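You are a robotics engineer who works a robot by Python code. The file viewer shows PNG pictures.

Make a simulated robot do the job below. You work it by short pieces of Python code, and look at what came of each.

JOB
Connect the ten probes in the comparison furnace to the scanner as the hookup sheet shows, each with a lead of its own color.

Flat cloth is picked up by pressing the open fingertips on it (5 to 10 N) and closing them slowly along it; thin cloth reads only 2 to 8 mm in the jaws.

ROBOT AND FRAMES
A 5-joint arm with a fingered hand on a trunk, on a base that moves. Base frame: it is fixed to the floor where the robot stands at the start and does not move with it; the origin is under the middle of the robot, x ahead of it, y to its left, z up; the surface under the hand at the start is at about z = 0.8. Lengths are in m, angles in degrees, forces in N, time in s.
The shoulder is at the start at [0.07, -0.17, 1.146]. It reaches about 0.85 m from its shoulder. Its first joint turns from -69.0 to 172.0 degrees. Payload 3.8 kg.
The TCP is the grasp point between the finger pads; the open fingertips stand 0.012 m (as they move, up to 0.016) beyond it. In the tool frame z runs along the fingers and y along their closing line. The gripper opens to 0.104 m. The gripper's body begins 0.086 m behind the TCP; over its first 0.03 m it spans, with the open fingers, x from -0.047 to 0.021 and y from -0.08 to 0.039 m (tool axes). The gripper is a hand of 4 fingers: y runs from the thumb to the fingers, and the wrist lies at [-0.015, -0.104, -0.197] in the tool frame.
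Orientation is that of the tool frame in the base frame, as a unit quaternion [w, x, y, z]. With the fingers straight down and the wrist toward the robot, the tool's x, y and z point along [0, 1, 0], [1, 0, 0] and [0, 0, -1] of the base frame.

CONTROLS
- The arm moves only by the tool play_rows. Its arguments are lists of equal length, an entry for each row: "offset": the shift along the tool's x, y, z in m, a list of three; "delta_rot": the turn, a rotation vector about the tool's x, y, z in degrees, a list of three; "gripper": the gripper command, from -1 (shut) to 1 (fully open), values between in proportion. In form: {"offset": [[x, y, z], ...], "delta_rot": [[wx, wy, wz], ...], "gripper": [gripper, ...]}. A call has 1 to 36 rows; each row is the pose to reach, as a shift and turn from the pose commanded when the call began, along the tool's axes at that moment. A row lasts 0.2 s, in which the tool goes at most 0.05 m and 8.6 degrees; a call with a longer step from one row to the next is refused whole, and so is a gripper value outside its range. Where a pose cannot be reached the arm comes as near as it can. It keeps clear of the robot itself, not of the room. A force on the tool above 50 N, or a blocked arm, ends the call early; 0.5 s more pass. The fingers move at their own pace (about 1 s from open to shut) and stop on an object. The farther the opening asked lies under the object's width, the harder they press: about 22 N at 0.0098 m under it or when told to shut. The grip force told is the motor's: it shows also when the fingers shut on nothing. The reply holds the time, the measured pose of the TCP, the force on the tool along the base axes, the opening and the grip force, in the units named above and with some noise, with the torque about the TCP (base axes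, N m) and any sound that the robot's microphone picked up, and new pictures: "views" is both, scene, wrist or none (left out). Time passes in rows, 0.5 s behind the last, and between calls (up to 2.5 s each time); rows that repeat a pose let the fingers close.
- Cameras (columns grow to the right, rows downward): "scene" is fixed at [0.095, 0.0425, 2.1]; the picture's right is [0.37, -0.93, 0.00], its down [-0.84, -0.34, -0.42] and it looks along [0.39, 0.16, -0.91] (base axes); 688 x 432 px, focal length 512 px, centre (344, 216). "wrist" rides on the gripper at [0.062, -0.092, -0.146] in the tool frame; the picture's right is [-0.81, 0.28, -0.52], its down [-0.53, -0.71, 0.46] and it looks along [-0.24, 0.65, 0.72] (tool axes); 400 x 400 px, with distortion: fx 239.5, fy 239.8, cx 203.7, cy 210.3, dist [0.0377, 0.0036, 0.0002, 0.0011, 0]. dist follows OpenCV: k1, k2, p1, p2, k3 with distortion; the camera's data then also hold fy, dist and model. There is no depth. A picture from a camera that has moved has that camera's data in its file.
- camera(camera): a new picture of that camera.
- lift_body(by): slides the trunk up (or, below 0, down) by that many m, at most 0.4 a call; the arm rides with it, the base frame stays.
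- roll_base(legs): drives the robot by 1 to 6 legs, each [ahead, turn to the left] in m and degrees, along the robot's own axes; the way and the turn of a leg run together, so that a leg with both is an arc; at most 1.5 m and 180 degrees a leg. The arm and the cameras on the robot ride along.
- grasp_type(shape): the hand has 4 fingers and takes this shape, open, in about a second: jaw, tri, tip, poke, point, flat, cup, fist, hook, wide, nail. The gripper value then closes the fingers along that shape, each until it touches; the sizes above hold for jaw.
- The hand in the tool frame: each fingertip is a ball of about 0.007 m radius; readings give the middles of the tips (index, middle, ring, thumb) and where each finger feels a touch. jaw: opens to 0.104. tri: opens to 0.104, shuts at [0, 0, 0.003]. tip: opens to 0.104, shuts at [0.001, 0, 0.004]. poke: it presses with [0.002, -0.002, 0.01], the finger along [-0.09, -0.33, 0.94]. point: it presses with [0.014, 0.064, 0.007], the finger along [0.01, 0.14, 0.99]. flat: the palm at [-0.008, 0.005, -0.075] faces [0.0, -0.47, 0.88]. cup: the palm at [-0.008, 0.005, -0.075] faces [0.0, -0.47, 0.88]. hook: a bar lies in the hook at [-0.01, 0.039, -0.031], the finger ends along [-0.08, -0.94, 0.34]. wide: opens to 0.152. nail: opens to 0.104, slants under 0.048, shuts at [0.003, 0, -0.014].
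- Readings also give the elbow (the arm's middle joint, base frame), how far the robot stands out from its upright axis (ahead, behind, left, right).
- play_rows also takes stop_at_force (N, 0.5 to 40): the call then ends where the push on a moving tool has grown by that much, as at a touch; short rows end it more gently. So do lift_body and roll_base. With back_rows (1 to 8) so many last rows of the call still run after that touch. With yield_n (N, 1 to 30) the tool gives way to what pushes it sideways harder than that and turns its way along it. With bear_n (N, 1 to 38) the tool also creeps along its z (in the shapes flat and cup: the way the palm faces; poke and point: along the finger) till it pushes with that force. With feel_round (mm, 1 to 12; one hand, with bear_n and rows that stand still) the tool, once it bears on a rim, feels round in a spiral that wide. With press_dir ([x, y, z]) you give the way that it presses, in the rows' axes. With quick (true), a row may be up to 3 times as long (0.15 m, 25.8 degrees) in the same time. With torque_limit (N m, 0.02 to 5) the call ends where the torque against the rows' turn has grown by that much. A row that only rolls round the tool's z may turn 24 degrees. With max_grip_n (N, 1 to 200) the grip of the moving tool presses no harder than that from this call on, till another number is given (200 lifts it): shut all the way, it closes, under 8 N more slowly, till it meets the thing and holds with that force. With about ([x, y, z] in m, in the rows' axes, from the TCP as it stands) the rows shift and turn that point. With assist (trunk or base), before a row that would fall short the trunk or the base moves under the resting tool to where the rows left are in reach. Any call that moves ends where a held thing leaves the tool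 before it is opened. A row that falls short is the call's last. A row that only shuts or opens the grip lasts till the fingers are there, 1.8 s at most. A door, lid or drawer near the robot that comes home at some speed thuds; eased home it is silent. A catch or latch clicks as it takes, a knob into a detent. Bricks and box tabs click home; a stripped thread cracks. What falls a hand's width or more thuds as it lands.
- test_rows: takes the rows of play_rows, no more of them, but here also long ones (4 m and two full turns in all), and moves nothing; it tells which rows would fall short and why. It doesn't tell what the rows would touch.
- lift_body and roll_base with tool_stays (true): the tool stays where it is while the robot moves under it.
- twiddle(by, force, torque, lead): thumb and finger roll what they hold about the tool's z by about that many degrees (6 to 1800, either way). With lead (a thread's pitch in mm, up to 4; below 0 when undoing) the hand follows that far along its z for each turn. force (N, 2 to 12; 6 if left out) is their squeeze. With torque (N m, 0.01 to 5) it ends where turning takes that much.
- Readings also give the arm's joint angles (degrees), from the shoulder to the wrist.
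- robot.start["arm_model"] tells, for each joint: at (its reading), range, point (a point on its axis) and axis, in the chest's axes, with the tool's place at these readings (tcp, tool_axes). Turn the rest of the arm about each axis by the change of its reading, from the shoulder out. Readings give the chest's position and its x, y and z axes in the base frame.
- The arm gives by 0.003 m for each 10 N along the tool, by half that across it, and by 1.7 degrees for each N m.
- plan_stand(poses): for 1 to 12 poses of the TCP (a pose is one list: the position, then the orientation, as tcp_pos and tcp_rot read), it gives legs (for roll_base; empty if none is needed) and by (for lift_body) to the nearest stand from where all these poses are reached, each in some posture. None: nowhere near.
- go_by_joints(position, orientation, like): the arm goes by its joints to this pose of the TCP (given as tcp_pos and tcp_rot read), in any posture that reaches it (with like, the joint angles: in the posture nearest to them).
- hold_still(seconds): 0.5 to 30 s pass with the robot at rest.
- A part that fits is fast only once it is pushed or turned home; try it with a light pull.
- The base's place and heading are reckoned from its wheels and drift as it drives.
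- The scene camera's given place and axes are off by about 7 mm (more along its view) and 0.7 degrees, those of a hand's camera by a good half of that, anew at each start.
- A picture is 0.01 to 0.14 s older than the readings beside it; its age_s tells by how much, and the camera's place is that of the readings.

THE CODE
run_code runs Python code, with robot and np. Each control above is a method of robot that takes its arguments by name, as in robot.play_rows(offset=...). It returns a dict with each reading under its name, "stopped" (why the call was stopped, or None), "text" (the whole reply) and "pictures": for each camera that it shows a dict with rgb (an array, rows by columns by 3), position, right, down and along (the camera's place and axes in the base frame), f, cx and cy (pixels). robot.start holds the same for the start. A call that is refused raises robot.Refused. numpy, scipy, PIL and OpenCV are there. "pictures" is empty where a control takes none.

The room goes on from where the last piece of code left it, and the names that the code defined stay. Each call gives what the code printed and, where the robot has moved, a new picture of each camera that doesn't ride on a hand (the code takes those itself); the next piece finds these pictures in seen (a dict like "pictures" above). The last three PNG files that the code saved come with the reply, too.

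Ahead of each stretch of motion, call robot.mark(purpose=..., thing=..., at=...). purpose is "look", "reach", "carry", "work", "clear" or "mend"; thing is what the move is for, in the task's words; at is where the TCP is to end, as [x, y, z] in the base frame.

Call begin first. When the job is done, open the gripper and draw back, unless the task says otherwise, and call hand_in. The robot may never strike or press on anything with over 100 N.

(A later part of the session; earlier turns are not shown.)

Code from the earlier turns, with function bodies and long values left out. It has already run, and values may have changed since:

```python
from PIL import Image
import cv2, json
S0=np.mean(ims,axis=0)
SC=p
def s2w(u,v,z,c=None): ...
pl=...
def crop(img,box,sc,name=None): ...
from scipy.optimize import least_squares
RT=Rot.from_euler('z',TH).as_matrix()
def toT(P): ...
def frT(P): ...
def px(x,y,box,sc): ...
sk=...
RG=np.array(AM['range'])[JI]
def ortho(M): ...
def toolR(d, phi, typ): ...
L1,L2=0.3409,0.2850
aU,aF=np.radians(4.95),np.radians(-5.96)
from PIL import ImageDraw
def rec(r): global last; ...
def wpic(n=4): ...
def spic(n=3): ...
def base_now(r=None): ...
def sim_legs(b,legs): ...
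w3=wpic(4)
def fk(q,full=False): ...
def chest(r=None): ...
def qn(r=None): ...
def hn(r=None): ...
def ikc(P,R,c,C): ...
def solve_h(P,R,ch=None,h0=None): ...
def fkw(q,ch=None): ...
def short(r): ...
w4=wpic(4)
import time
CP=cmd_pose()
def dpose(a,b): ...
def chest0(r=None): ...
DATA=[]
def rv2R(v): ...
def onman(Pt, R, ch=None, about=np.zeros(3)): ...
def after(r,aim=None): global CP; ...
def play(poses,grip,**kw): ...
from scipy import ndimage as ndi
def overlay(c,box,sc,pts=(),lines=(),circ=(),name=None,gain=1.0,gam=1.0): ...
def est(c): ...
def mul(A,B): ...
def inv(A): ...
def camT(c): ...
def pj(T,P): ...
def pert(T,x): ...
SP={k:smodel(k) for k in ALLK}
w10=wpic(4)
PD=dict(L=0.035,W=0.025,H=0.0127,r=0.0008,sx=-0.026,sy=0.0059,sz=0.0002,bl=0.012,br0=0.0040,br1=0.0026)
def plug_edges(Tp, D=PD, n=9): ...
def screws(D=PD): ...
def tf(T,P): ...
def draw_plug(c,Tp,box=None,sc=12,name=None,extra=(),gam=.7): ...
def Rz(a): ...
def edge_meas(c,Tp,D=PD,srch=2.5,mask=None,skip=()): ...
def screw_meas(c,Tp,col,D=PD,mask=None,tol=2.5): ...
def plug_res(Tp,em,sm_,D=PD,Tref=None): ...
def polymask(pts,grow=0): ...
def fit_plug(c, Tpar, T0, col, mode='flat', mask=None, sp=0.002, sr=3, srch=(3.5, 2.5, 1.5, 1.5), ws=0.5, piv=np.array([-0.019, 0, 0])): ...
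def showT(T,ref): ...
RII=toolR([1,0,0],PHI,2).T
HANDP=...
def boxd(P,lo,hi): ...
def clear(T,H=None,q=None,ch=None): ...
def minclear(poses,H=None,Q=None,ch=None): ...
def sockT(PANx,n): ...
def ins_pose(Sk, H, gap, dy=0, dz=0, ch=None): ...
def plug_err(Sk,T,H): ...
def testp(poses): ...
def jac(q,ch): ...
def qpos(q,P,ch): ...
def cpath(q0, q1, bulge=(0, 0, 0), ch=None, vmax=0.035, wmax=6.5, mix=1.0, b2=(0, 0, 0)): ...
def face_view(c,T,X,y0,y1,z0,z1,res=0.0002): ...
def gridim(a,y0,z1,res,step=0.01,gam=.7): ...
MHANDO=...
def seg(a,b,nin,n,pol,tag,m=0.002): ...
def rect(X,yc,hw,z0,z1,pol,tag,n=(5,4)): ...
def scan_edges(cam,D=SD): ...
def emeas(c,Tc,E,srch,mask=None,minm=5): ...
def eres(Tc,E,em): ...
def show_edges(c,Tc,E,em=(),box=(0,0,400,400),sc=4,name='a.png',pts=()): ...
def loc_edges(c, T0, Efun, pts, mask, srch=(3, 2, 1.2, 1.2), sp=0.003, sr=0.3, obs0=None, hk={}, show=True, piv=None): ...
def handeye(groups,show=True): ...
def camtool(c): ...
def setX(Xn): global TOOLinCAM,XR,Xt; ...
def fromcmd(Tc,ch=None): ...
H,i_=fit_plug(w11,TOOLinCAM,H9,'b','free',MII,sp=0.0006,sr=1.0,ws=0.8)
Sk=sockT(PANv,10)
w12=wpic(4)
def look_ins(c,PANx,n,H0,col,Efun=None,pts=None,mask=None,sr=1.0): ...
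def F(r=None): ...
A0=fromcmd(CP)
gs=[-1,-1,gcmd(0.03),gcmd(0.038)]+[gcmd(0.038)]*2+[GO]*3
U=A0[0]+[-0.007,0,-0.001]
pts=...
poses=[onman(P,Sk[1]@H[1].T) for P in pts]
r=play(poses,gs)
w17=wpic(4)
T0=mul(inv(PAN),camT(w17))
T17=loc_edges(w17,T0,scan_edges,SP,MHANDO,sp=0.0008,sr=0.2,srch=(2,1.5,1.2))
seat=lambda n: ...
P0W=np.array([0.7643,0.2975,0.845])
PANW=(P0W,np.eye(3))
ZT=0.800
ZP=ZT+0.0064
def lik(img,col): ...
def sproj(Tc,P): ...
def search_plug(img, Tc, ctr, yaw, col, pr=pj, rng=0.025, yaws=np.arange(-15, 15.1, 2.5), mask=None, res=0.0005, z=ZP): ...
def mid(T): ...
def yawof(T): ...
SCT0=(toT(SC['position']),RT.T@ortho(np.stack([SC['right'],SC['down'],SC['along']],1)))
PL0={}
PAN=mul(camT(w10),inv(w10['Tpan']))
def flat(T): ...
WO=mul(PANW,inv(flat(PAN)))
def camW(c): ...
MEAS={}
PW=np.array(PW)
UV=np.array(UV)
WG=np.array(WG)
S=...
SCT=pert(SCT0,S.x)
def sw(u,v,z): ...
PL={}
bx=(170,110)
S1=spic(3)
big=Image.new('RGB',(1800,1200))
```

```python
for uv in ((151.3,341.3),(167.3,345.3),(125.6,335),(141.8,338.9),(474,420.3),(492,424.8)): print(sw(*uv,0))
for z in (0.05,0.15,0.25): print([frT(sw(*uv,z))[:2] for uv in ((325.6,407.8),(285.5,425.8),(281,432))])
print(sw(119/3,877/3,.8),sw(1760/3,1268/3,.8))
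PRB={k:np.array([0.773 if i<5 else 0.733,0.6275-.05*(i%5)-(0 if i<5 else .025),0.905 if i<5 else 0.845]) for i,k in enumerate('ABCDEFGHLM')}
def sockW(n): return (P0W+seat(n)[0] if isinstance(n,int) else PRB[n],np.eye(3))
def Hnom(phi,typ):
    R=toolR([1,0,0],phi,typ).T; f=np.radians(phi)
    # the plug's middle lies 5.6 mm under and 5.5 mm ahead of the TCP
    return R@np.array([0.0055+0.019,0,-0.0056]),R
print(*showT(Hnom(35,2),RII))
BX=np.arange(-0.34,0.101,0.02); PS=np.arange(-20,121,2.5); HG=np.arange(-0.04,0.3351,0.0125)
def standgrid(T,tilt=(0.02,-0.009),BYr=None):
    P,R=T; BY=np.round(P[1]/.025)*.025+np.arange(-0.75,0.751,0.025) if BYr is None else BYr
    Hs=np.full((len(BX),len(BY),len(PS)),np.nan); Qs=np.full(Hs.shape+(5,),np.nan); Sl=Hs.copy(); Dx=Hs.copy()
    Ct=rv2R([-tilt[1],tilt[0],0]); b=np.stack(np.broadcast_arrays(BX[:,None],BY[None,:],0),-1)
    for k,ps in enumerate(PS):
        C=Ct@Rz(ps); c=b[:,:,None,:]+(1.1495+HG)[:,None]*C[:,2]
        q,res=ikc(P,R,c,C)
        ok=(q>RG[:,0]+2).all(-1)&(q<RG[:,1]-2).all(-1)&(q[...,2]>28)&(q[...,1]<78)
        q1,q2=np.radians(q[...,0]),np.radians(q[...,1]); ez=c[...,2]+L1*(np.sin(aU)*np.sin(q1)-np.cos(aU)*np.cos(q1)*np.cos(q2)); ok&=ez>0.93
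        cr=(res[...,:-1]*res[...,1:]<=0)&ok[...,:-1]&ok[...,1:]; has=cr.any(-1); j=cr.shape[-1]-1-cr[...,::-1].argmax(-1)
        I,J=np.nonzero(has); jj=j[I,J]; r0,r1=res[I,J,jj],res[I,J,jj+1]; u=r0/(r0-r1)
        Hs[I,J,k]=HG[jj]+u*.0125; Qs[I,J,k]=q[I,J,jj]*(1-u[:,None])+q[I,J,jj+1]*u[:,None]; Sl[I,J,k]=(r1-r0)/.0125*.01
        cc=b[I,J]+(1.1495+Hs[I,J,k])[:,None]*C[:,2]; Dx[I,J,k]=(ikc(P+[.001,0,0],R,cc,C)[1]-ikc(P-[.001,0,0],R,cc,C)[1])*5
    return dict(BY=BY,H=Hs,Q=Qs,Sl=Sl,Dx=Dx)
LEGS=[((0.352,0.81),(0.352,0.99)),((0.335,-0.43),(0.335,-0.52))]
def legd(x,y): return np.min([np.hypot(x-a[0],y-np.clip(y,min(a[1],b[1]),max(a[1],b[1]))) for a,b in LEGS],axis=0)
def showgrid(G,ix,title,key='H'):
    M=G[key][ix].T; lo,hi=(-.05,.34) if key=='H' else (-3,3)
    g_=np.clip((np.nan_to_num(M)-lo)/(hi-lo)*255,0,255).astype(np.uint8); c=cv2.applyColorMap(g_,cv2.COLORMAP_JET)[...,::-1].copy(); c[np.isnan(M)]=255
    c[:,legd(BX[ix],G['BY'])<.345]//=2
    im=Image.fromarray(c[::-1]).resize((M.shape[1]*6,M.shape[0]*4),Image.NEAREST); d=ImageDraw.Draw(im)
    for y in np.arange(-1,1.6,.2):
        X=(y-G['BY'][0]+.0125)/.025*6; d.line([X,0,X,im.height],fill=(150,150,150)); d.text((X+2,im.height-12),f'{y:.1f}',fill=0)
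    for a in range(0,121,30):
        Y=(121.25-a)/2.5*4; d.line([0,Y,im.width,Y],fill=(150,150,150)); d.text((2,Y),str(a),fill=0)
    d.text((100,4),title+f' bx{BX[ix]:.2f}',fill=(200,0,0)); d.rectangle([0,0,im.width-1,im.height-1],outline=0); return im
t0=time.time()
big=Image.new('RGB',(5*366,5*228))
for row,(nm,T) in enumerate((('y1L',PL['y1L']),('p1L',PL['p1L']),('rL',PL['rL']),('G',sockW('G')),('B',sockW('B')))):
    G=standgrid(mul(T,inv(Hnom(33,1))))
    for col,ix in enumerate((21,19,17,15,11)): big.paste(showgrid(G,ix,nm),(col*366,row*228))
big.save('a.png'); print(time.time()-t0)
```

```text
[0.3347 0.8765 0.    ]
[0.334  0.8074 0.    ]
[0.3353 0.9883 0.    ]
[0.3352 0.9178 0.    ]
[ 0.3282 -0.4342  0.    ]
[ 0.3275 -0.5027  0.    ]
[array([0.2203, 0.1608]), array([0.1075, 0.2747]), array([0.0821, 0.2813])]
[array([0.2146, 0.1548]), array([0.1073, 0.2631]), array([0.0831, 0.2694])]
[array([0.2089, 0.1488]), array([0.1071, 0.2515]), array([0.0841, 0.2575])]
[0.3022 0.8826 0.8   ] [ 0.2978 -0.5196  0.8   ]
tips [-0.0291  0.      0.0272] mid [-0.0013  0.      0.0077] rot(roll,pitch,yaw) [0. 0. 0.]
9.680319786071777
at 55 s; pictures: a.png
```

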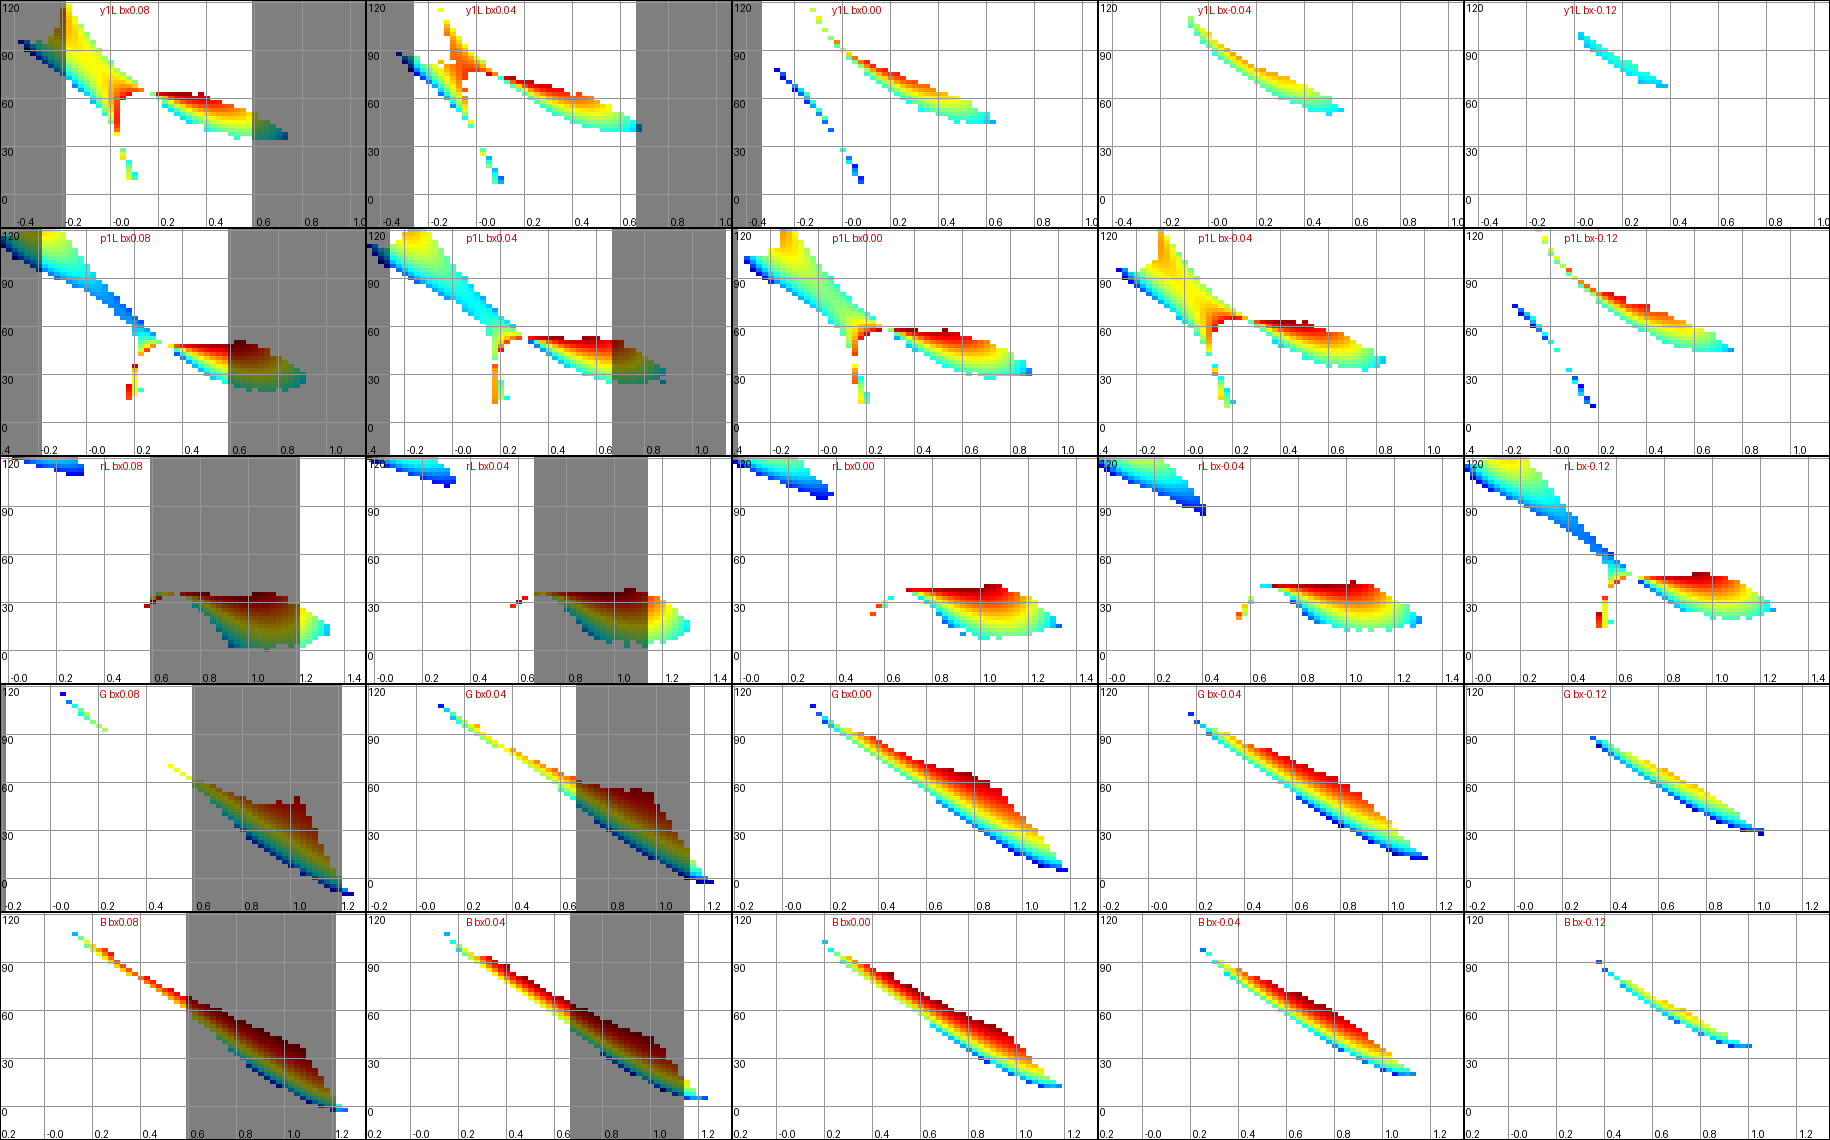

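```python
LEGS=[((0.338,0.807),(0.338,0.99)),((0.332,-0.434),(0.332,-0.505))]
def wrap(a): return (a+180)%360-180
def cands(G,kind):
    Hs=G['H']; ok=np.isfinite(Hs); st=np.zeros((3,3,3),bool); st[1,1,:]=st[1,:,1]=st[:,1,1]=True
    Hp=np.pad(Hs,((0,1),(0,0),(0,0)),mode='edge'); rob=ndi.binary_erosion(np.isfinite(Hp),st)[:-1]
    I,J,K=np.nonzero(rob); B=np.c_[BX[I],G['BY'][J],PS[K]]; h=Hs[I,J,K]; q=G['Q'][I,J,K]
    dh=np.abs(Hs[I,J,K+1]-Hs[I,J,K-1])/5+np.abs(Hp[I+1,J,K]-Hp[I-1,J,K])/4
    mg=np.minimum(q-RG[:,0],RG[:,1]-q).min(1)
    cost=dh*900+np.clip(14-mg,0,None)*1.5+np.clip(45-q[:,2],0,None)*1.0+np.clip(q[:,1]-60,0,None)*1.0+np.clip(-.15-B[:,0],0,None)*60
    if kind=='pick': cost+=np.clip(h-.19,0,None)*400+np.clip(.09-h,0,None)*200
    else: cost+=np.clip(h-.28,0,None)*500+np.clip(.17-h,0,None)*150+np.abs(G['Dx'][I,J,K])*8
    keep=(legd(B[:,0],B[:,1])>.35)&(B[:,0]<.085)
    return dict(B=B[keep],h=h[keep],q=q[keep],c=cost[keep],Dx=G['Dx'][I,J,K][keep],Sl=G['Sl'][I,J,K][keep])
def tdt(A,B):
    dx,dy=B[...,0]-A[...,0],B[...,1]-A[...,1]; d=np.hypot(dx,dy); dirn=np.where(d>1e-6,np.degrees(np.arctan2(dy,dx)),A[...,2])
    o=[]
    for s_,a in ((1,dirn),(-1,dirn+180)):
        t1,t2=wrap(a-A[...,2]),wrap(B[...,2]-a); o.append((np.abs(t1)+np.abs(t2),t1,s_*d,t2))
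    m=o[0][0]<=o[1][0]; return [np.where(m,a,b) for a,b in zip(*o)]
def plan_pair(b0,Cp,Ci,n=6,w0=1.0):
    tt,t1,d,t2=tdt(np.asarray(b0)[None],Cp['B']); c0=(tt*.25+np.abs(d)*25+8*(tt+np.abs(d)>1e-3))*w0+Cp['c']
    ip=np.argsort(c0)[:1500]; ii=np.argsort(Ci['c'])[:1500]
    tt,t1,d,t2=tdt(Cp['B'][ip][:,None],Ci['B'][ii][None]); dh=Ci['h'][ii][None]-Cp['h'][ip][:,None]
    c=c0[ip][:,None]+Ci['c'][ii][None]+tt*.7+np.abs(d)*25+10*(tt+np.abs(d)>1e-3)+6*(np.abs(d)>1e-3)+np.clip(.06-dh,0,None)*200+np.clip(dh-.15,0,None)*100
    out=[]
    for f in np.argsort(c.ravel())[:n]:
        a,b=np.unravel_index(f,c.shape); i,j=ip[a],ii[b]; out.append((Cp['B'][i],Ci['B'][j]))
        print('%.0f'%c[a,b],'pick',Cp['B'][i],'h%.2f'%Cp['h'][i],Cp['q'][i].round(0),'| legs %.0f %.2f %.0f'%(t1[a,b],d[a,b],t2[a,b]),'| ins',Ci['B'][j],'h%.2f'%Ci['h'][j],Ci['q'][j].round(0),'Dx%.1f Sl%.1f'%(Ci['Dx'][j],Ci['Sl'][j]))
    return out
def baseW(r=None):
    b=base_now(r); P=tf(WO,[b[0],b[1],0]); return np.array([P[0],P[1],b[2]+yawof(WO)])
def plan_job(Tplug,sock,typ,phis,b0=None,n=3,tilt=(0.02,-0.006),w0=1.0):
    b0=baseW() if b0 is None else b0; print('from',b0); out={}
    for phi in phis:
        print('phi',phi); Hn=Hnom(phi,typ); Sg=sockW(sock)
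        out[phi]=plan_pair(b0,cands(standgrid(mul(Tplug,inv(Hn)),tilt),'pick'),cands(standgrid(mul((Sg[0]-[.004,0,0],Sg[1]),inv(Hn)),tilt),'ins'),n,w0)
    return out
print(sw(0,421,0),sw(60,432,0))
o_=plan_job(PL['y1L'],'G',1,(28,35))
for nm,sk_ in (('b1L','H'),('k1L','L'),('p1L','M')): print(nm); plan_job(PL[nm],sk_,1,(35,),b0=[0,0.65,58])
```

```text
[-0.076   1.3255  0.    ] [-0.0608  1.0852  0.    ]
from [ 0.0634  0.0593 64.6854]
phi 28
90 pick [ 0.02  0.55 52.5 ] h0.17 [-38.  63.  43.  30. 117.] | legs 0 0.00 12 | ins [ 0.02  0.55 65.  ] h0.24 [ -4.  40.  74. -93. 159.] Dx-0.0 Sl-1.3
92 pick [ 0.02   0.525 55.   ] h0.19 [-36.  60.  42.  28. 116.] | legs 0 0.00 12 | ins [ 0.02   0.525 67.5  ] h0.25 [ -3.  40.  71. -93. 160.] Dx-0.0 Sl-1.3
92 pick [ 0.04   0.575 50.   ] h0.18 [-38.  62.  43.  31. 115.] | legs 0 0.00 12 | ins [ 0.04   0.575 62.5  ] h0.23 [ -8.  40.  81. -96. 160.] Dx0.1 Sl-1.4
phi 35
109 pick [ 0.     0.525 50.   ] h0.13 [-37.  67.  47.  32. 124.] | legs 0 0.00 18 | ins [ 0.     0.525 67.5  ] h0.19 [ -6.  45.  80. -98. 165.] Dx-0.0 Sl-1.4
109 pick [ 0.     0.525 52.5  ] h0.14 [-35.  64.  41.  35. 122.] | legs 0 0.00 15 | ins [ 0.     0.525 67.5  ] h0.19 [ -6.  45.  80. -98. 165.] Dx-0.0 Sl-1.4
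109 pick [ 0.    0.55 50.  ] h0.12 [-37.  67.  41.  37. 124.] | legs 0 0.00 15 | ins [ 0.    0.55 65.  ] h0.19 [ -7.  45.  82. -98. 164.] Dx-0.0 Sl-1.4
b1L
from [0, 0.65, 58]
phi 35
77 pick [-0.02   0.825 52.5  ] h0.13 [-36.  69.  82.  -7. 128.] | legs 0 0.00 0 | ins [-0.02   0.825 52.5  ] h0.28 [-13.  48.  44. -47. 160.] Dx-0.4 Sl-1.6
81 pick [-0.02  0.85 55.  ] h0.18 [-33.  60.  70.   2. 121.] | legs 0 0.00 -8 | ins [-0.02  0.85 47.5 ] h0.26 [-11.  49.  48. -48. 155.] Dx-0.4 Sl-1.6
81 pick [-0.02  0.8  55.  ] h0.14 [-35.  66.  82.  -9. 127.] | legs 0 0.00 0 | ins [-0.02  0.8  55.  ] h0.29 [-14.  47.  45. -49. 162.] Dx-0.3 Sl-1.7
k1L
from [0, 0.65, 58]
phi 35
50 pick [ 0.    0.65 50.  ] h0.16 [-35.  59.  91. -13. 115.] | legs 0 0.00 0 | ins [ 0.    0.65 50.  ] h0.21 [-15.  49.  80. -79. 159.] Dx-0.2 Sl-1.6
52 pick [-0.02   0.625 52.5  ] h0.14 [-35.  62.  91. -15. 120.] | legs 0 0.00 0 | ins [-0.02   0.625 52.5  ] h0.21 [-11.  48.  75. -79. 158.] Dx-0.3 Sl-1.6
52 pick [ 0.    0.65 47.5 ] h0.12 [-37.  66.  98. -17. 121.] | legs 0 0.00 0 | ins [ 0.    0.65 47.5 ] h0.19 [-13.  49.  84. -83. 156.] Dx-0.3 Sl-1.6
p1L
from [0, 0.65, 58]
phi 35
60 pick [ 0.    0.65 37.5 ] h0.18 [-41.  62.  71.  20. 109.] | legs 0 0.00 10 | ins [ 0.    0.65 47.5 ] h0.22 [-16.  49.  75. -72. 158.] Dx-0.2 Sl-1.6
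61 pick [ 0.    0.65 37.5 ] h0.18 [-41.  62.  71.  20. 109.] | legs 0 0.00 12 | ins [ 0.    0.65 50.  ] h0.24 [-17.  49.  71. -69. 161.] Dx-0.1 Sl-1.6
62 pick [ 0.    0.65 40.  ] h0.20 [-40.  59.  66.  23. 107.] | legs 0 0.00 8 | ins [ 0.    0.65 47.5 ] h0.22 [-16.  49.  75. -72. 158.] Dx-0.2 Sl-1.6
at 55 s; pictures: none, as the robot has not moved
```

```python
def toW(T): return mul(WO,T)
def toO(T): return mul(inv(WO),T)
def baseT(b): return np.array([b[0],b[1],0.]),Rz(b[2])
def clear(T,H=None,q=None,ch=None,world=False):
    P=tf(T,HANDP[:,:3]); r_=HANDP[:,3]
    if H is not None: P=np.r_[P,tf(mul(T,H),[[.013,.0055,0],[.013,-.0055,0]])]; r_=np.r_[r_,.002,.002]
    if q is not None:
        c,C=ch or chest(); _,_,el,W,_=fk(q,True); P=np.r_[P,[c+C@el,c+C@(el+W)/2]]; r_=np.r_[r_,.06,.05]
    if not world: P=tf(WO,P)
    d={'table':boxd(P,[.298,-.52,.7],[1,2,.8]),'scan':boxd(P,[.7643,.035,.8],[1,.335,.97]),'furn':boxd(P,[.83,.37,.8],[1,.69,.975]),
       'probeU':boxd(P,[.773,.411,.893],[.83,.644,.917]),'probeL':boxd(P,[.733,.386,.833],[.83,.619,.857]),
       'sheet':np.where((P[:,1]<-.05)&(P[:,2]<1.05),(.772+(P[:,2]-.8)*.35-P[:,0])*.93,1)}
    if DONE: d['plugs']=np.min([boxd(P,sockW(k)[0]+[-.046,-.0127,-.0064],sockW(k)[0]+[0,.0127,.0064]) for k in DONE],axis=0)
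    return {k:(round(float((v-r_).min()),3),int((v-r_).argmin())) for k,v in d.items()}
DONE=[10]
def brief(mc): return {k:v for k,v in mc.items() if v[0]<0.06}
def legs_to(B):
    b0=baseW(); tt,t1,d,t2=[float(v) for v in tdt(b0,np.asarray(B,float))]
    if abs(d)<0.012: return [[0.0,float(wrap(B[2]-b0[2]))]]
    return [l for l in ([0.0,t1],[d,0.0],[0.0,t2]) if abs(l[0])>0 or abs(l[1])>1.0]
def check_legs(legs,H=None):
    b0=baseW(); path=sim_legs(b0,legs); Trel=mul(inv(baseT(b0)),toW(fkw(qn()))); Ts=[mul(baseT(b),Trel) for b in path]
    cs=[clear(T,H,world=True) for T in Ts]
    print('legs',np.round(legs,3).tolist(),'end',path[-1],'hand',[Ts[i][0].round(2).tolist() for i in range(0,len(Ts),20)],'leg dist %.3f'%legd(path[:,0],path[:,1]).min(),'max bx %.3f'%path[:,0].max())
    print('  clear',brief({k:min(c_[k] for c_ in cs) for k in cs[0]}))
def drive(legs):
    r=rec(robot.roll_base(legs=[list(map(float,l)) for l in legs])); short(r); after(r); print('  base',baseW(),'chest z off %.4f'%(chest()[0][2]-1.1495-hn())); return r
def mark(p_,thing,Pw): robot.mark(purpose=p_,thing=thing,at=list(map(float,frT(tf(inv(WO),Pw)))))
legs=legs_to([0.02,0.54,53]); check_legs(legs)
mark('reach','left plug of the far yellow lead',mid(PL['y1L']))
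r=drive(legs)
w18=wpic(4); crop(w18['rgb'],(0,0,400,400),3,'a.png')
```

```text
legs [[0.0, 30.468], [0.483, 0.0], [0.0, -42.154]] end [ 0.02  0.54 53.  ] hand [[0.7, 0.07, 0.9], [0.6, 0.39, 0.9], [0.56, 0.88, 0.9], [0.65, 0.43, 0.9]] leg dist 0.415 max bx 0.063
  clear {'scan': (0.046, 5), 'plugs': (0.035, 0)}
{'clock': 62.0, 'grip_width': 0.0421, 'finger_force': 0.0, 'wrist_force': [0.6, 1.0, 0.4], 'ft_torque': [0.04, 0.03, 0.01]} tcp [0.6492 0.4355 0.8931] q [-48.1  68.3  97.3 -17.2  24.6] h0.272
  real [0.646  0.4364 0.8919] tilt [ 0.031  -0.0228] res0 2.05
  base [ 0.0251  0.5444 52.4854] chest z off -0.0002
at 62 s; pictures: scene, a.png
```

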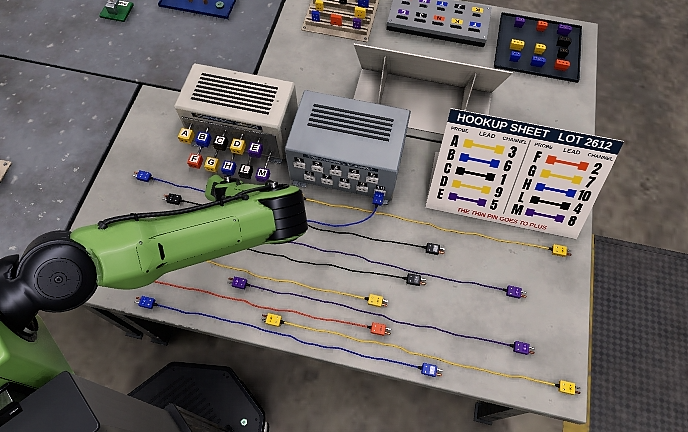

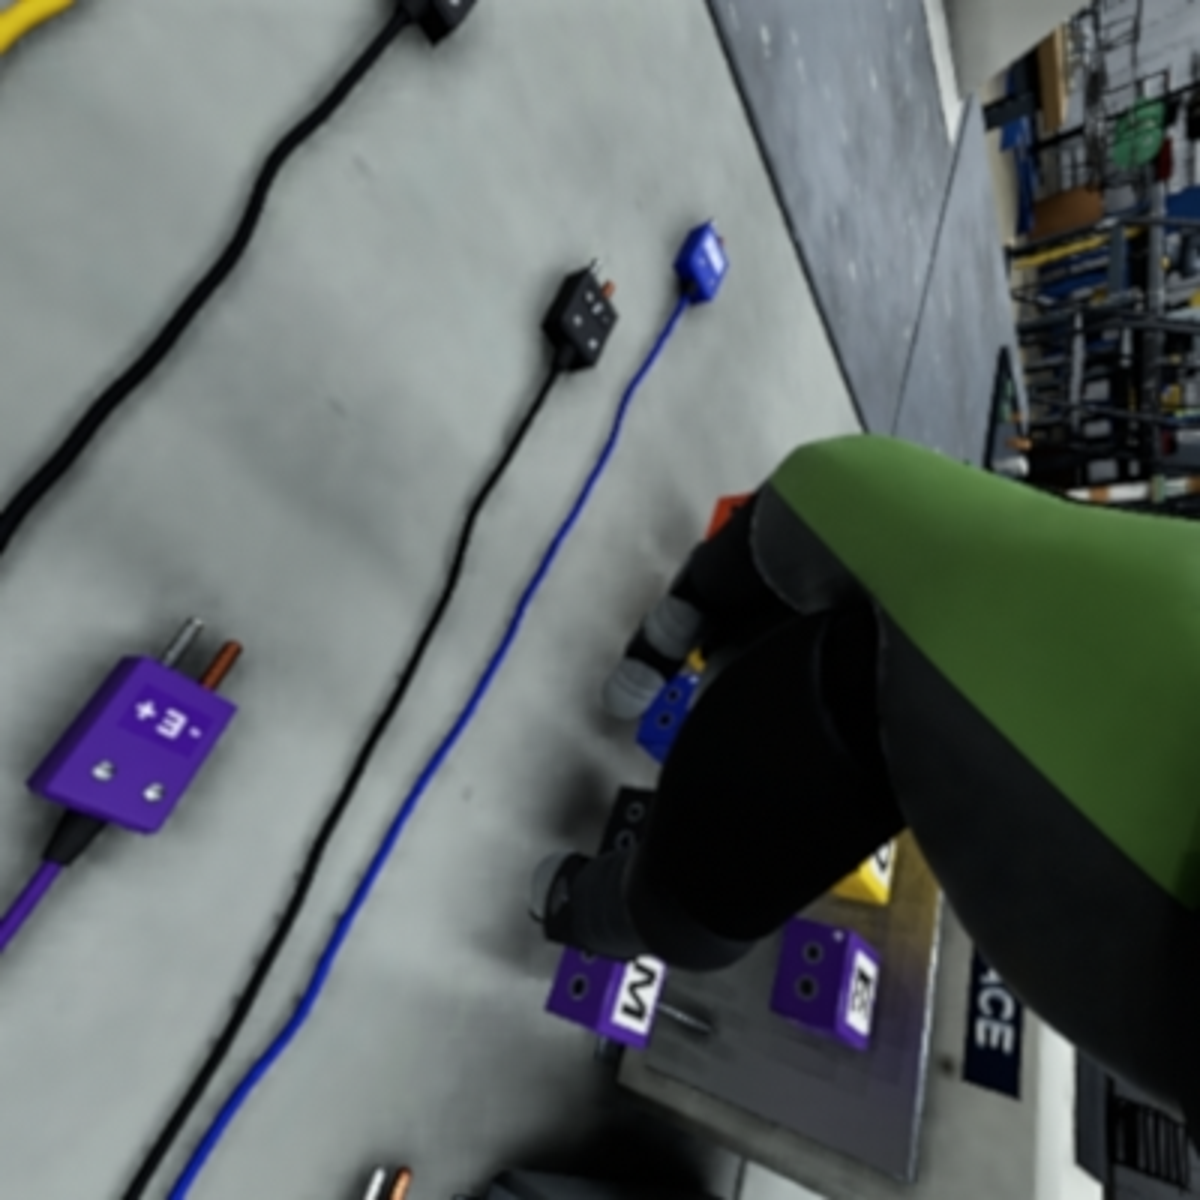

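```python
print(last['text']); print(dpose(fromcmd(CP),est(w18)),dpose(CP,est(w18)))
Tc=mul(WO,camT(w18))
for nm in ('p1L','k1L'):
    T,sc=search_plug(w18['rgb'],Tc,mid(PL[nm]),yawof(PL[nm]),nm[0],mask=MHANDO); T2,i_=fit_plug(w18,inv(Tc),T,nm[0],mask=MHANDO,srch=(2.5,1.5,1.5))
    T3,i3=fit_plug(w18,inv(Tc),T2,nm[0],'free',mask=MHANDO,srch=(1.5,1.5),sp=0.01,sr=5)
    print(nm,round(sc,2),mid(T2)-mid(PL[nm]),round(yawof(T2),1),i_['rms'],i_['n'],mid(T3)-mid(PL[nm]),i3['rms'])
    if nm=='p1L': draw_plug(w18,mul(inv(Tc),T3),box=(0,200,90,300),name='b.png')
for phi in (25,30,35): print(phi,solve_h(*toO(mul(MEAS['y1L'],inv(Hnom(phi,1))))))
S2=spic(); crop(255*(S2/255)**.6,(0,200,300,432),5,'a.png')
```

```text
clock: 62.0
tcp_pos: [0.574, 0.5307, 0.8931]
tcp_rot: [0.254, -0.016, 0.964, -0.079]
wrist_force: [0.6, 1.0, 0.4]
ft_torque: [0.04, 0.03, 0.01]
grip_width: 0.0421
finger_force: 0.0
shape: tip
fingertips: [[0.0007, 0.0285, 0.0044], [-0.0087, -0.0034, -0.0492], [-0.0254, -0.0064, -0.0577], [-0.0003, -0.0277, 0.0027]]
joint angles: [-48.1, 68.3, 0.0, 97.3, 0.0, -17.2, 24.6]
elbow: [0.3665, 0.3049, 1.3134]
trunk travel left (down, up): [-0.87, 0.07]
robot x, y, heading: [-0.0612, 0.5304, 62.2]
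stands out: [0.337, 0.272, 0.31, 0.606]
chest position: [-0.0124, 0.5077, 1.4213]
chest axes: [[0.466, 0.8848, -0.0002], [-0.8841, 0.4657, 0.0385], [0.0342, -0.0177, 0.9993]]
(array([ 0.001 , -0.0028,  0.0019]), array([-0.96, -0.3 , -0.72])) (array([-0.0048, -0.0112,  0.0112]), array([-0.76, -0.5 , -0.7 ]))
p1L 0.89 [ 0.003  -0.0061  0.    ] 89.6 0.39 75 [ 0.0021 -0.0066  0.0026] 0.23
k1L 0.55 [ 0.0046 -0.0029  0.    ] 90.7 0.18 70 [ 0.0051 -0.0017 -0.0008] 0.17
25 [(np.float64(0.217), array([-37.7,  59.4,  49.5,  19.8, 111.7]))]
30 [(np.float64(0.211), array([-35.2,  58.3,  44.2,  27.5, 113. ]))]
35 [(np.float64(0.201), array([-33.2,  57.6,  39.2,  35. , 114.8]))]
at 62 s; pictures: b.png, a.png
```

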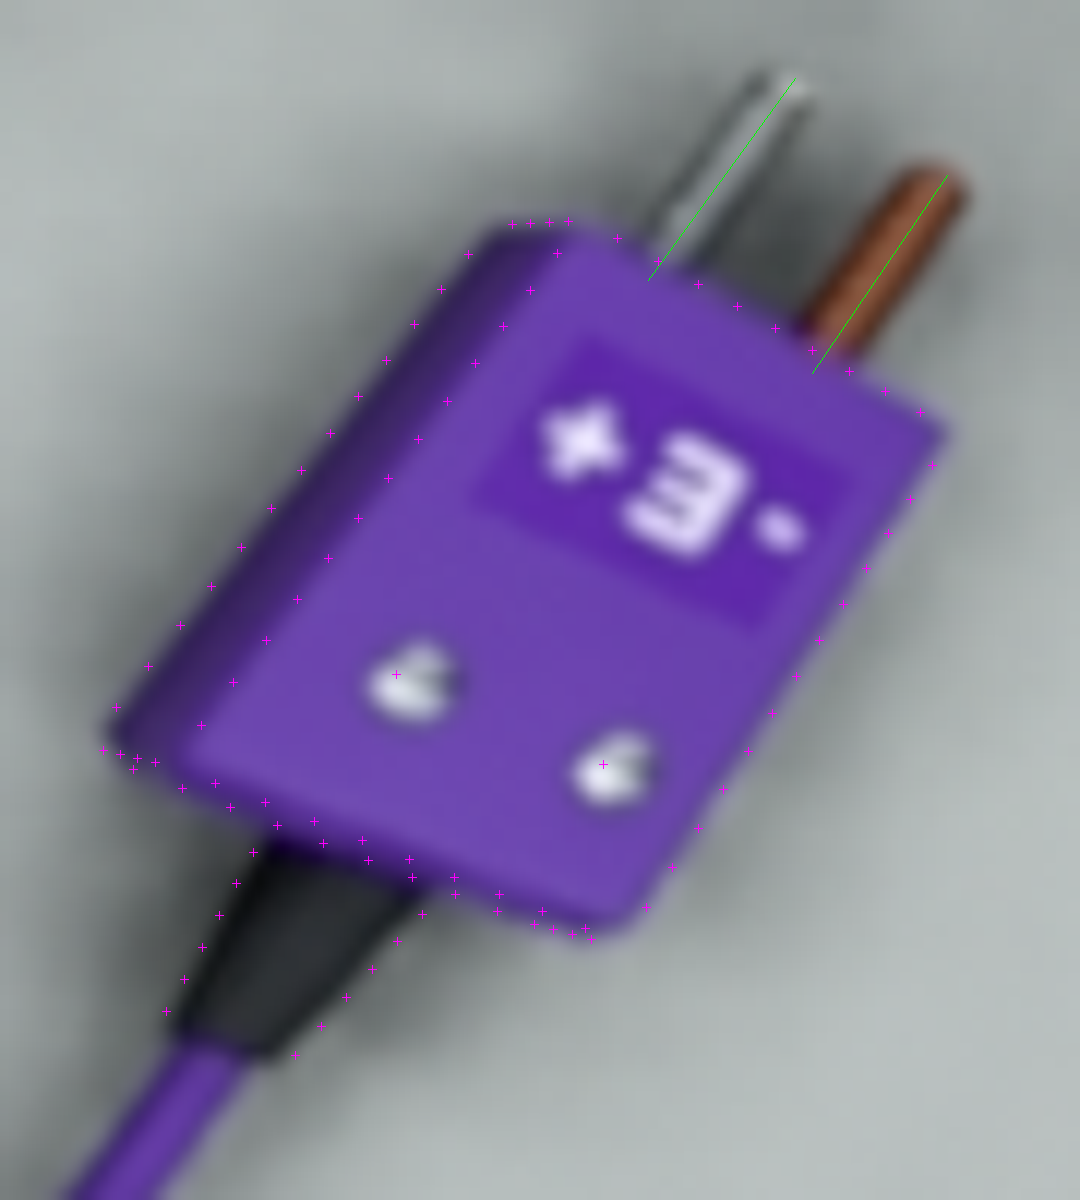

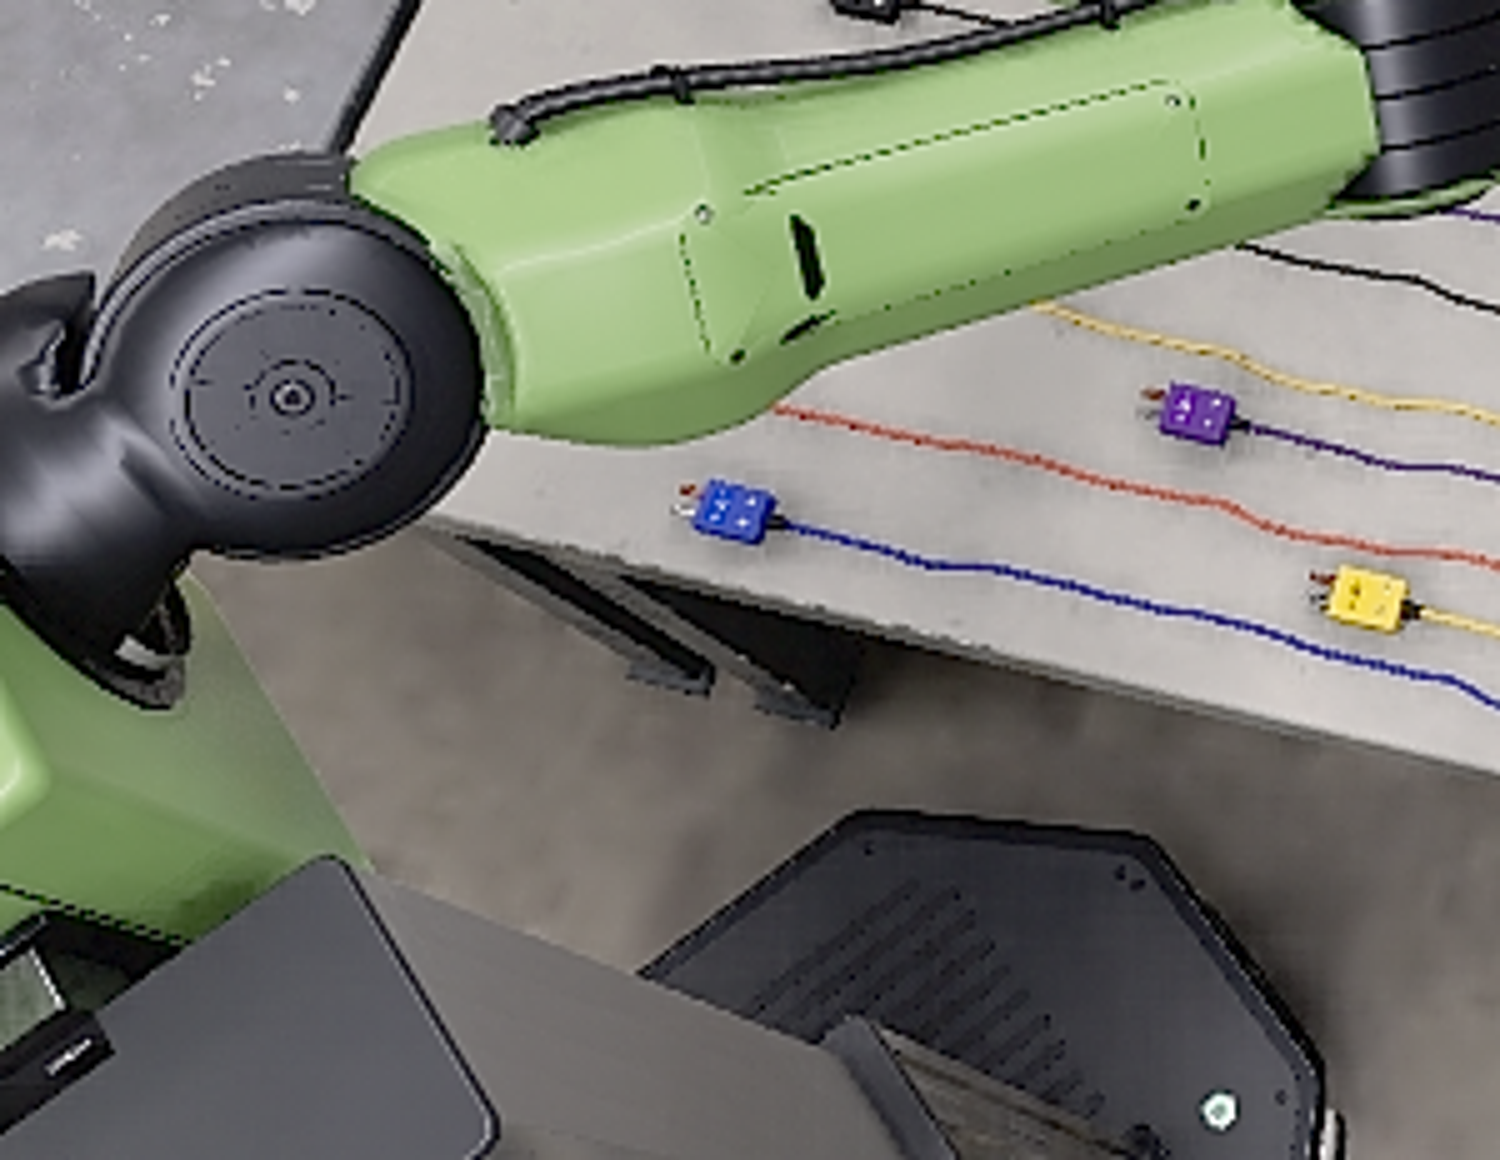

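```python
def chest_at(h): 
    c,C=chest(); return c+(h-hn())*C[:,2],C
def grasp_pose(Tplug,phi,typ,dz=0.0007,dy=0.0,dx=0.0):
    T=mul((tf(Tplug,[dx,dy,dz]),Tplug[1]),inv(Hnom(phi,typ))); return toO(T)
def pick_h(Tg):
    sol=[(h,q) for h,q in solve_h(*Tg) if np.all(q>RG[:,0]) and np.all(q<RG[:,1])]; return sol
def plan_swing(Tend,H=None,**kw):
    q1=ikc(*Tend,*chest())[0]; q0=ikc(*fromcmd(CP),*chest())[0]
    Q,poses=cpath(q0,q1,**kw); poses[-1]=Tend
    print('rows',len(Q),'q0',q0.round(0),'q1',q1.round(0),'range ok',bool((Q>RG[:,0]).all() and (Q<RG[:,1]).all()),'q4min %.0f'%Q[:,2].min(),'clear',brief(minclear(poses,H,Q)))
    print('  path',[tf(WO,T[0]).round(3).tolist() for T in poses[::max(1,len(poses)//5)]+poses[-1:]]); print('  ',testp(poses))
    return poses
def pre_pose(Tg,hp,up=0.03,off=(0,0,0)):
    # posture that, once the trunk is at hp, holds the pinch 'up' over the grasp
    T=onman(Tg[0]+[0,0,up]+np.array(off),Tg[1],chest_at(hp)); q=ikc(*T,*chest_at(hp))[0]
    print('pre: turn',dpose(T,Tg)[1],'q',q.round(0),'clear',brief(clear(T,None,q,chest_at(hp))))
    return fkw(q)
PHI,TYP=30,1
Tg=grasp_pose(MEAS['y1L'],PHI,TYP,dy=0.005); hp=pick_h(Tg)[0][0]; print(hp,brief(clear(Tg)))
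Tpre=pre_pose(Tg,hp,0.03,(-0.012,0,0)); poses=plan_swing(Tpre,bulge=(-0.015,0,0.01))
```

```text
0.217 {'table': (0.001, 1), 'scan': (0.001, 2)}
pre: turn [1.54 6.35 4.13] q [-44.  64.  49.  32. 121.] clear {'table': (0.029, 0), 'scan': (0.006, 3)}
rows 21 q0 [-48.  69.  98. -19.  25.] q1 [-44.  64.  49.  32. 121.] range ok False q4min 49 clear {'scan': (0.004, 3, 20)}
  path [[0.651, 0.427, 0.897], [0.654, 0.389, 0.905], [0.661, 0.365, 0.906], [0.672, 0.339, 0.906], [0.688, 0.312, 0.902], [0.702, 0.292, 0.898], [0.702, 0.292, 0.898]]
numpy/linalg/_linalg.py:2431: RuntimeWarning: invalid value encountered in det
  r = _umath_linalg.det(a, signature=signature)
Traceback (most recent call last):
  File "code55", line 12, in plan_swing
    print('  path',[tf(WO,T[0]).round(3).tolist() for T in poses[::max(1,len(poses)//5)]+poses[-1:]]); print('  ',testp(poses))
                                                                                                                  ~~~~~^^^^^^^
  File "code35", line 31, in testp
    o,d=rows_from([tocmd(T) for T in poses],CP); return robot.test_rows(offset=o,delta_rot=d,gripper=[-1]*len(o))['text'].split('\n')[0]
        ~~~~~~~~~^^^^^^^^^^^^^^^^^^^^^^^^^^^^^^
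  File "code15", line 16, in rows_from
    o,d=zip(*[rel(P,R,frm) for P,R in poses]); return list(o),list(d)
              ~~~^^^^^^^^^
  File "code14", line 33, in rel
    p0,R0=frm or tcp(); return (R0.T@(np.asarray(P)-p0)).tolist(),Rot.from_matrix(R0.T@R).as_rotvec(degrees=True).tolist()
                                                                  ~~~~~~~~~~~~~~~^^^^^^^^
numpy.linalg.LinAlgError: SVD did not converge
at 62 s; pictures: none, as the robot has not moved
```

```python
def estD(D_):
    c=dict(D_['cam']); c['read']=D_['read']; return est(c)
free=[D_ for D_ in DATA if np.linalg.norm(D_['read']['wrist_force'])<1.6]
for ww in (0.3,0.45,0.6,0.8,1.2):
    WW=ww; e=[np.r_[dpose(fromcmd(D_['cmd'],chest(D_['read'])),estD(D_))[0]*1000,dpose(fromcmd(D_['cmd'],chest(D_['read'])),estD(D_))[1]] for D_ in free]
    print(ww,np.sqrt(np.mean(np.square(e[:-1]),0)).round(2),e[-1].round(2))
WW=0.8
for D_ in free: print(qn(D_['read']),'res real %.1f plan %.1f'%(ikc(*D_['cmd'],*chest(D_['read']))[1],ikc(*D_['cmd'],*chest0(D_['read']))[1]),dpose(estD(D_),D_['cmd']),dpose(fromcmd(D_['cmd'],chest(D_['read'])),estD(D_)))
r=rec(robot.hold_still(seconds=1.0)); after(r); print(r['chest axes'],qn())
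```

```text
0.3 [3.09 3.92 3.31 0.69 0.65 0.14] [-0.9  -5.2   4.3  -1.77  0.38 -0.83]
0.45 [2.17 2.23 1.74 0.42 0.35 0.14] [ 0.1  -3.9   2.9  -1.31  0.01 -0.76]
0.6 [1.65 1.35 0.8  0.26 0.17 0.14] [ 0.7  -3.3   2.3  -1.1  -0.17 -0.73]
0.8 [1.27 1.11 0.55 0.16 0.1  0.15] [ 1.   -2.8   1.9  -0.96 -0.3  -0.72]
1.2 [1.07 1.48 1.09 0.13 0.18 0.16] [ 1.3  -2.5   1.6  -0.85 -0.41 -0.71]
[ -17.5   49.3  107.9 -106.    62.1] res real -4.0 plan -0.0 (array([ 0.0042, -0.0084,  0.0062]), array([ 0.09,  0.34, -0.21])) (array([-0.0007, -0.    ,  0.0008]), array([ 0.18, -0.05,  0.2 ]))
[ -15.8   48.9  105.  -103.5   60.3] res real -3.6 plan 0.0 (array([ 0.0037, -0.0087,  0.006 ]), array([ 0.04,  0.28, -0.23])) (array([-0.0007,  0.0008,  0.0005]), array([ 0.21, -0.  ,  0.23]))
[ -15.7   48.9  104.8 -103.3   60.2] res real -3.5 plan -0.0 (array([ 0.0043, -0.0065,  0.0065]), array([ 0.13,  0.24, -0.14])) (array([-0.0014, -0.0011, -0.0002]), array([0.11, 0.03, 0.14]))
[ -15.2   48.6  104.5 -103.3   59.8] res real -3.5 plan -0.0 (array([ 0.0044, -0.0073,  0.0058]), array([ 0.11,  0.34, -0.18])) (array([-0.0015, -0.0004,  0.0006]), array([ 0.14, -0.06,  0.18]))
[ -15.3   48.7  104.9 -103.5   59.9] res real -2.9 plan -0.1 (array([ 0.0046, -0.0069,  0.0063]), array([0.03, 0.04, 0.04])) (array([-0.0022,  0.0005, -0.001 ]), array([ 0.18,  0.19, -0.04]))
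[ -15.4   48.6  105.2 -103.8   60. ] res real -3.4 plan -0.1 (array([ 0.0043, -0.0088,  0.0061]), array([ 0.07,  0.23, -0.02])) (array([-0.0014,  0.0013,  0.0001]), array([0.17, 0.04, 0.02]))
[-37.1  53.8  80.5  -2.3  11.8] res real -4.0 plan 0.1 (array([ 0.0093,  0.007 , -0.0096]), array([-0.36,  0.56,  0.34])) (array([ 0.    ,  0.0021, -0.0003]), array([ 0.1 , -0.17, -0.18]))
[-48.4  68.7  93.9 -13.9  25.6] res real -5.3 plan -0.0 (array([ 0.0051,  0.0063, -0.0083]), array([-0.36,  0.09,  0.02])) (array([-0.001 ,  0.0012, -0.0001]), array([ 0.17,  0.04, -0.03]))
[-48.1  68.3  97.3 -17.2  24.6] res real -6.2 plan 2.1 (array([ 0.0048,  0.0112, -0.0112]), array([0.76, 0.5 , 0.7 ])) (array([ 0.001 , -0.0028,  0.0019]), array([-0.96, -0.3 , -0.72]))
  real [0.6509 0.4337 0.8923] tilt [ 0.0316 -0.0232] res0 1.83
[[0.4649, 0.8854, -0.0002], [-0.8847, 0.4646, 0.0392], [0.0348, -0.018, 0.9992]] [-48.4  68.8  96.7 -16.6  25.2]
at 63 s; pictures: scene
```

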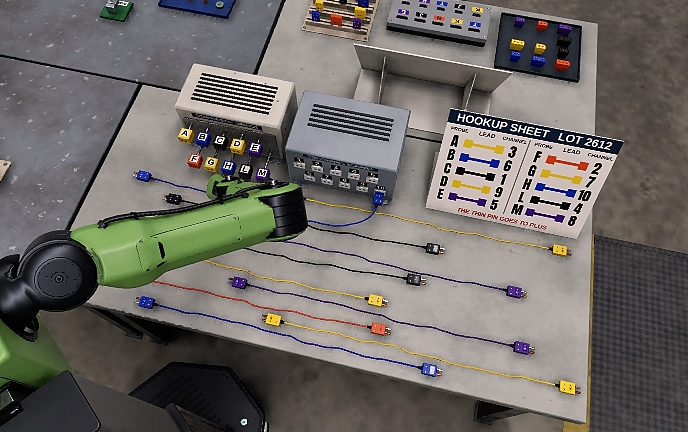

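```python
ROLL=0.04
def standgrid(T,tilt=None,BYr=None):
    P,R=T; BY=np.round(P[1]/.025)*.025+np.arange(-0.75,0.751,0.025) if BYr is None else BYr
    Hs=np.full((len(BX),len(BY),len(PS)),np.nan); Qs=np.full(Hs.shape+(5,),np.nan); Sl=Hs.copy(); Dx=Hs.copy(); Q0s=Qs.copy()
    b=np.stack(np.broadcast_arrays(BX[:,None],BY[None,:],0),-1)
    for k,ps in enumerate(PS):
        C0=Rz(ps); C=C0@rv2R([ROLL,0,0]); c=b[:,:,None,:]+(1.1495+HG)[:,None]*C[:,2]
        q,res=ikc(P,R,c,C)
        ok=(q>RG[:,0]+2).all(-1)&(q<RG[:,1]-2).all(-1)&(q[...,2]>28)&(q[...,1]<78)
        q1,q2=np.radians(q[...,0]),np.radians(q[...,1]); ez=c[...,2]+L1*(np.sin(aU)*np.sin(q1)-np.cos(aU)*np.cos(q1)*np.cos(q2)); ok&=ez>0.93
        cr=(res[...,:-1]*res[...,1:]<=0)&ok[...,:-1]&ok[...,1:]; has=cr.any(-1); j=cr.shape[-1]-1-cr[...,::-1].argmax(-1)
        I,J=np.nonzero(has); jj=j[I,J]; r0,r1=res[I,J,jj],res[I,J,jj+1]; u=r0/(r0-r1); h=HG[jj]+u*.0125
        qq=q[I,J,jj]*(1-u[:,None])+q[I,J,jj+1]*u[:,None]
        cc=b[I,J]+(1.1495+h)[:,None]*C[:,2]; c0=b[I,J]+(1.1503+h)[:,None]*C0[:,2]
        gp=np.stack([(ikc(P+e*.0005,R,cc,C)[1]-ikc(P-e*.0005,R,cc,C)[1])/.001 for e in np.eye(3)],-1)
        # the commanded pose for the robot's upright planner, by position only
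        l=np.zeros(len(h)); gn=gp/(np.linalg.norm(gp,axis=1)[:,None]+60)
        for it in range(5):
            ra=ikc(P+l[:,None]*gn,R,c0,C0)[1]; rb=ikc(P+(l[:,None]+1e-4)*gn,R,c0,C0)[1]; l=np.clip(l-.6*ra*1e-4/(rb-ra),-.04,.04)
        q0=ikc(P+l[:,None]*gn,R,c0,C0)[0]; good=(q0>RG[:,0]).all(-1)&(q0<RG[:,1]).all(-1)&(q0[:,2]>24)&(q0[:,1]<82)
        I,J=I[good],J[good]; Hs[I,J,k]=h[good]; Qs[I,J,k]=qq[good]; Q0s[I,J,k]=q0[good]; Sl[I,J,k]=((r1-r0)/.0125*.01)[good]; Dx[I,J,k]=gp[good,0]*.01
    return dict(BY=BY,H=Hs,Q=Qs,Q0=Q0s,Sl=Sl,Dx=Dx)
def cands(G,kind):
    Hs=G['H']; st=np.zeros((3,3,3),bool); st[1,1,:]=st[1,:,1]=st[:,1,1]=True
    Hp=np.pad(Hs,((0,1),(0,0),(0,0)),mode='edge'); rob=ndi.binary_erosion(np.isfinite(Hp),st)[:-1]
    I,J,K=np.nonzero(rob); B=np.c_[BX[I],G['BY'][J],PS[K]]; h=Hs[I,J,K]; q=G['Q'][I,J,K]; q0=G['Q0'][I,J,K]
    dh=np.abs(Hs[I,J,K+1]-Hs[I,J,K-1])/5+np.abs(Hp[I+1,J,K]-Hp[I-1,J,K])/4
    mg=np.minimum(np.minimum(q,q0)-RG[:,0],RG[:,1]-np.maximum(q,q0)).min(1)
    cost=dh*900+np.clip(12-mg,0,None)*1.5+np.clip(48-q0[:,2],0,None)*1.0+np.clip(np.maximum(q,q0)[:,1]-63,0,None)*1.0+np.clip(-.15-B[:,0],0,None)*60
    if kind=='pick': cost+=np.clip(h-.21,0,None)*300+np.clip(.09-h,0,None)*200
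    else: cost+=np.clip(h-.28,0,None)*500+np.clip(.17-h,0,None)*150+np.abs(G['Dx'][I,J,K])*8
    keep=(legd(B[:,0],B[:,1])>.35)&(B[:,0]<.085)
    return dict(B=B[keep],h=h[keep],q=q[keep],c=cost[keep],Dx=G['Dx'][I,J,K][keep],Sl=G['Sl'][I,J,K][keep])
big=Image.new('RGB',(5*366,5*228))
for row,(nm,T,ph,ty) in enumerate((('y1L',PL['y1L'],30,1),('G',sockW('G'),30,1),('B',sockW('B'),30,1),('s8',sockW(8),38,2),('s3',sockW(3),38,2))):
    G=standgrid(mul(T,inv(Hnom(ph,ty))))
    for col,ix in enumerate((21,19,17,16,14)): big.paste(showgrid(G,ix,nm),(col*366,row*228))
big.save('a.png')
o_=plan_job(PL['y1L'],'G',1,(24,32))
```

```text
from [ 0.0251  0.5444 52.5854]
phi 24
74 pick [ 0.06   0.575 45.   ] h0.20 [-41.  64.  62.  13. 111.] | legs 0 0.00 20 | ins [ 0.06   0.575 65.   ] h0.28 [-10.  37.  79. -95. 162.] Dx0.3 Sl-1.3
75 pick [ 0.06   0.575 45.   ] h0.20 [-41.  64.  62.  13. 111.] | legs 0 0.00 18 | ins [ 0.06   0.575 62.5  ] h0.24 [  -9.   38.   86. -101.  159.] Dx0.4 Sl-1.3
77 pick [ 0.04   0.575 45.   ] h0.18 [-42.  68.  62.  14. 115.] | legs 0 0.00 18 | ins [ 0.04   0.575 62.5  ] h0.25 [ -7.  39.  81. -99. 157.] Dx0.2 Sl-1.2
phi 32
91 pick [-0.02  0.45 52.5 ] h0.16 [-38.  68.  63.  12. 124.] | legs 0 0.00 22 | ins [-0.02  0.45 75.  ] h0.23 [  1.  43.  67. -96. 165.] Dx-0.2 Sl-1.3
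92 pick [ 0.     0.475 50.   ] h0.16 [-38.  67.  64.  13. 121.] | legs 0 0.00 22 | ins [ 0.     0.475 72.5  ] h0.22 [  -3.   42.   76. -100.  166.] Dx0.0 Sl-1.3
93 pick [-0.02  0.45 52.5 ] h0.16 [-38.  68.  63.  12. 124.] | legs 16 0.05 2 | ins [ 0.   0.5 70. ] h0.21 [  -4.   43.   79. -101.  164.] Dx0.1 Sl-1.3
at 63 s; pictures: a.png
```

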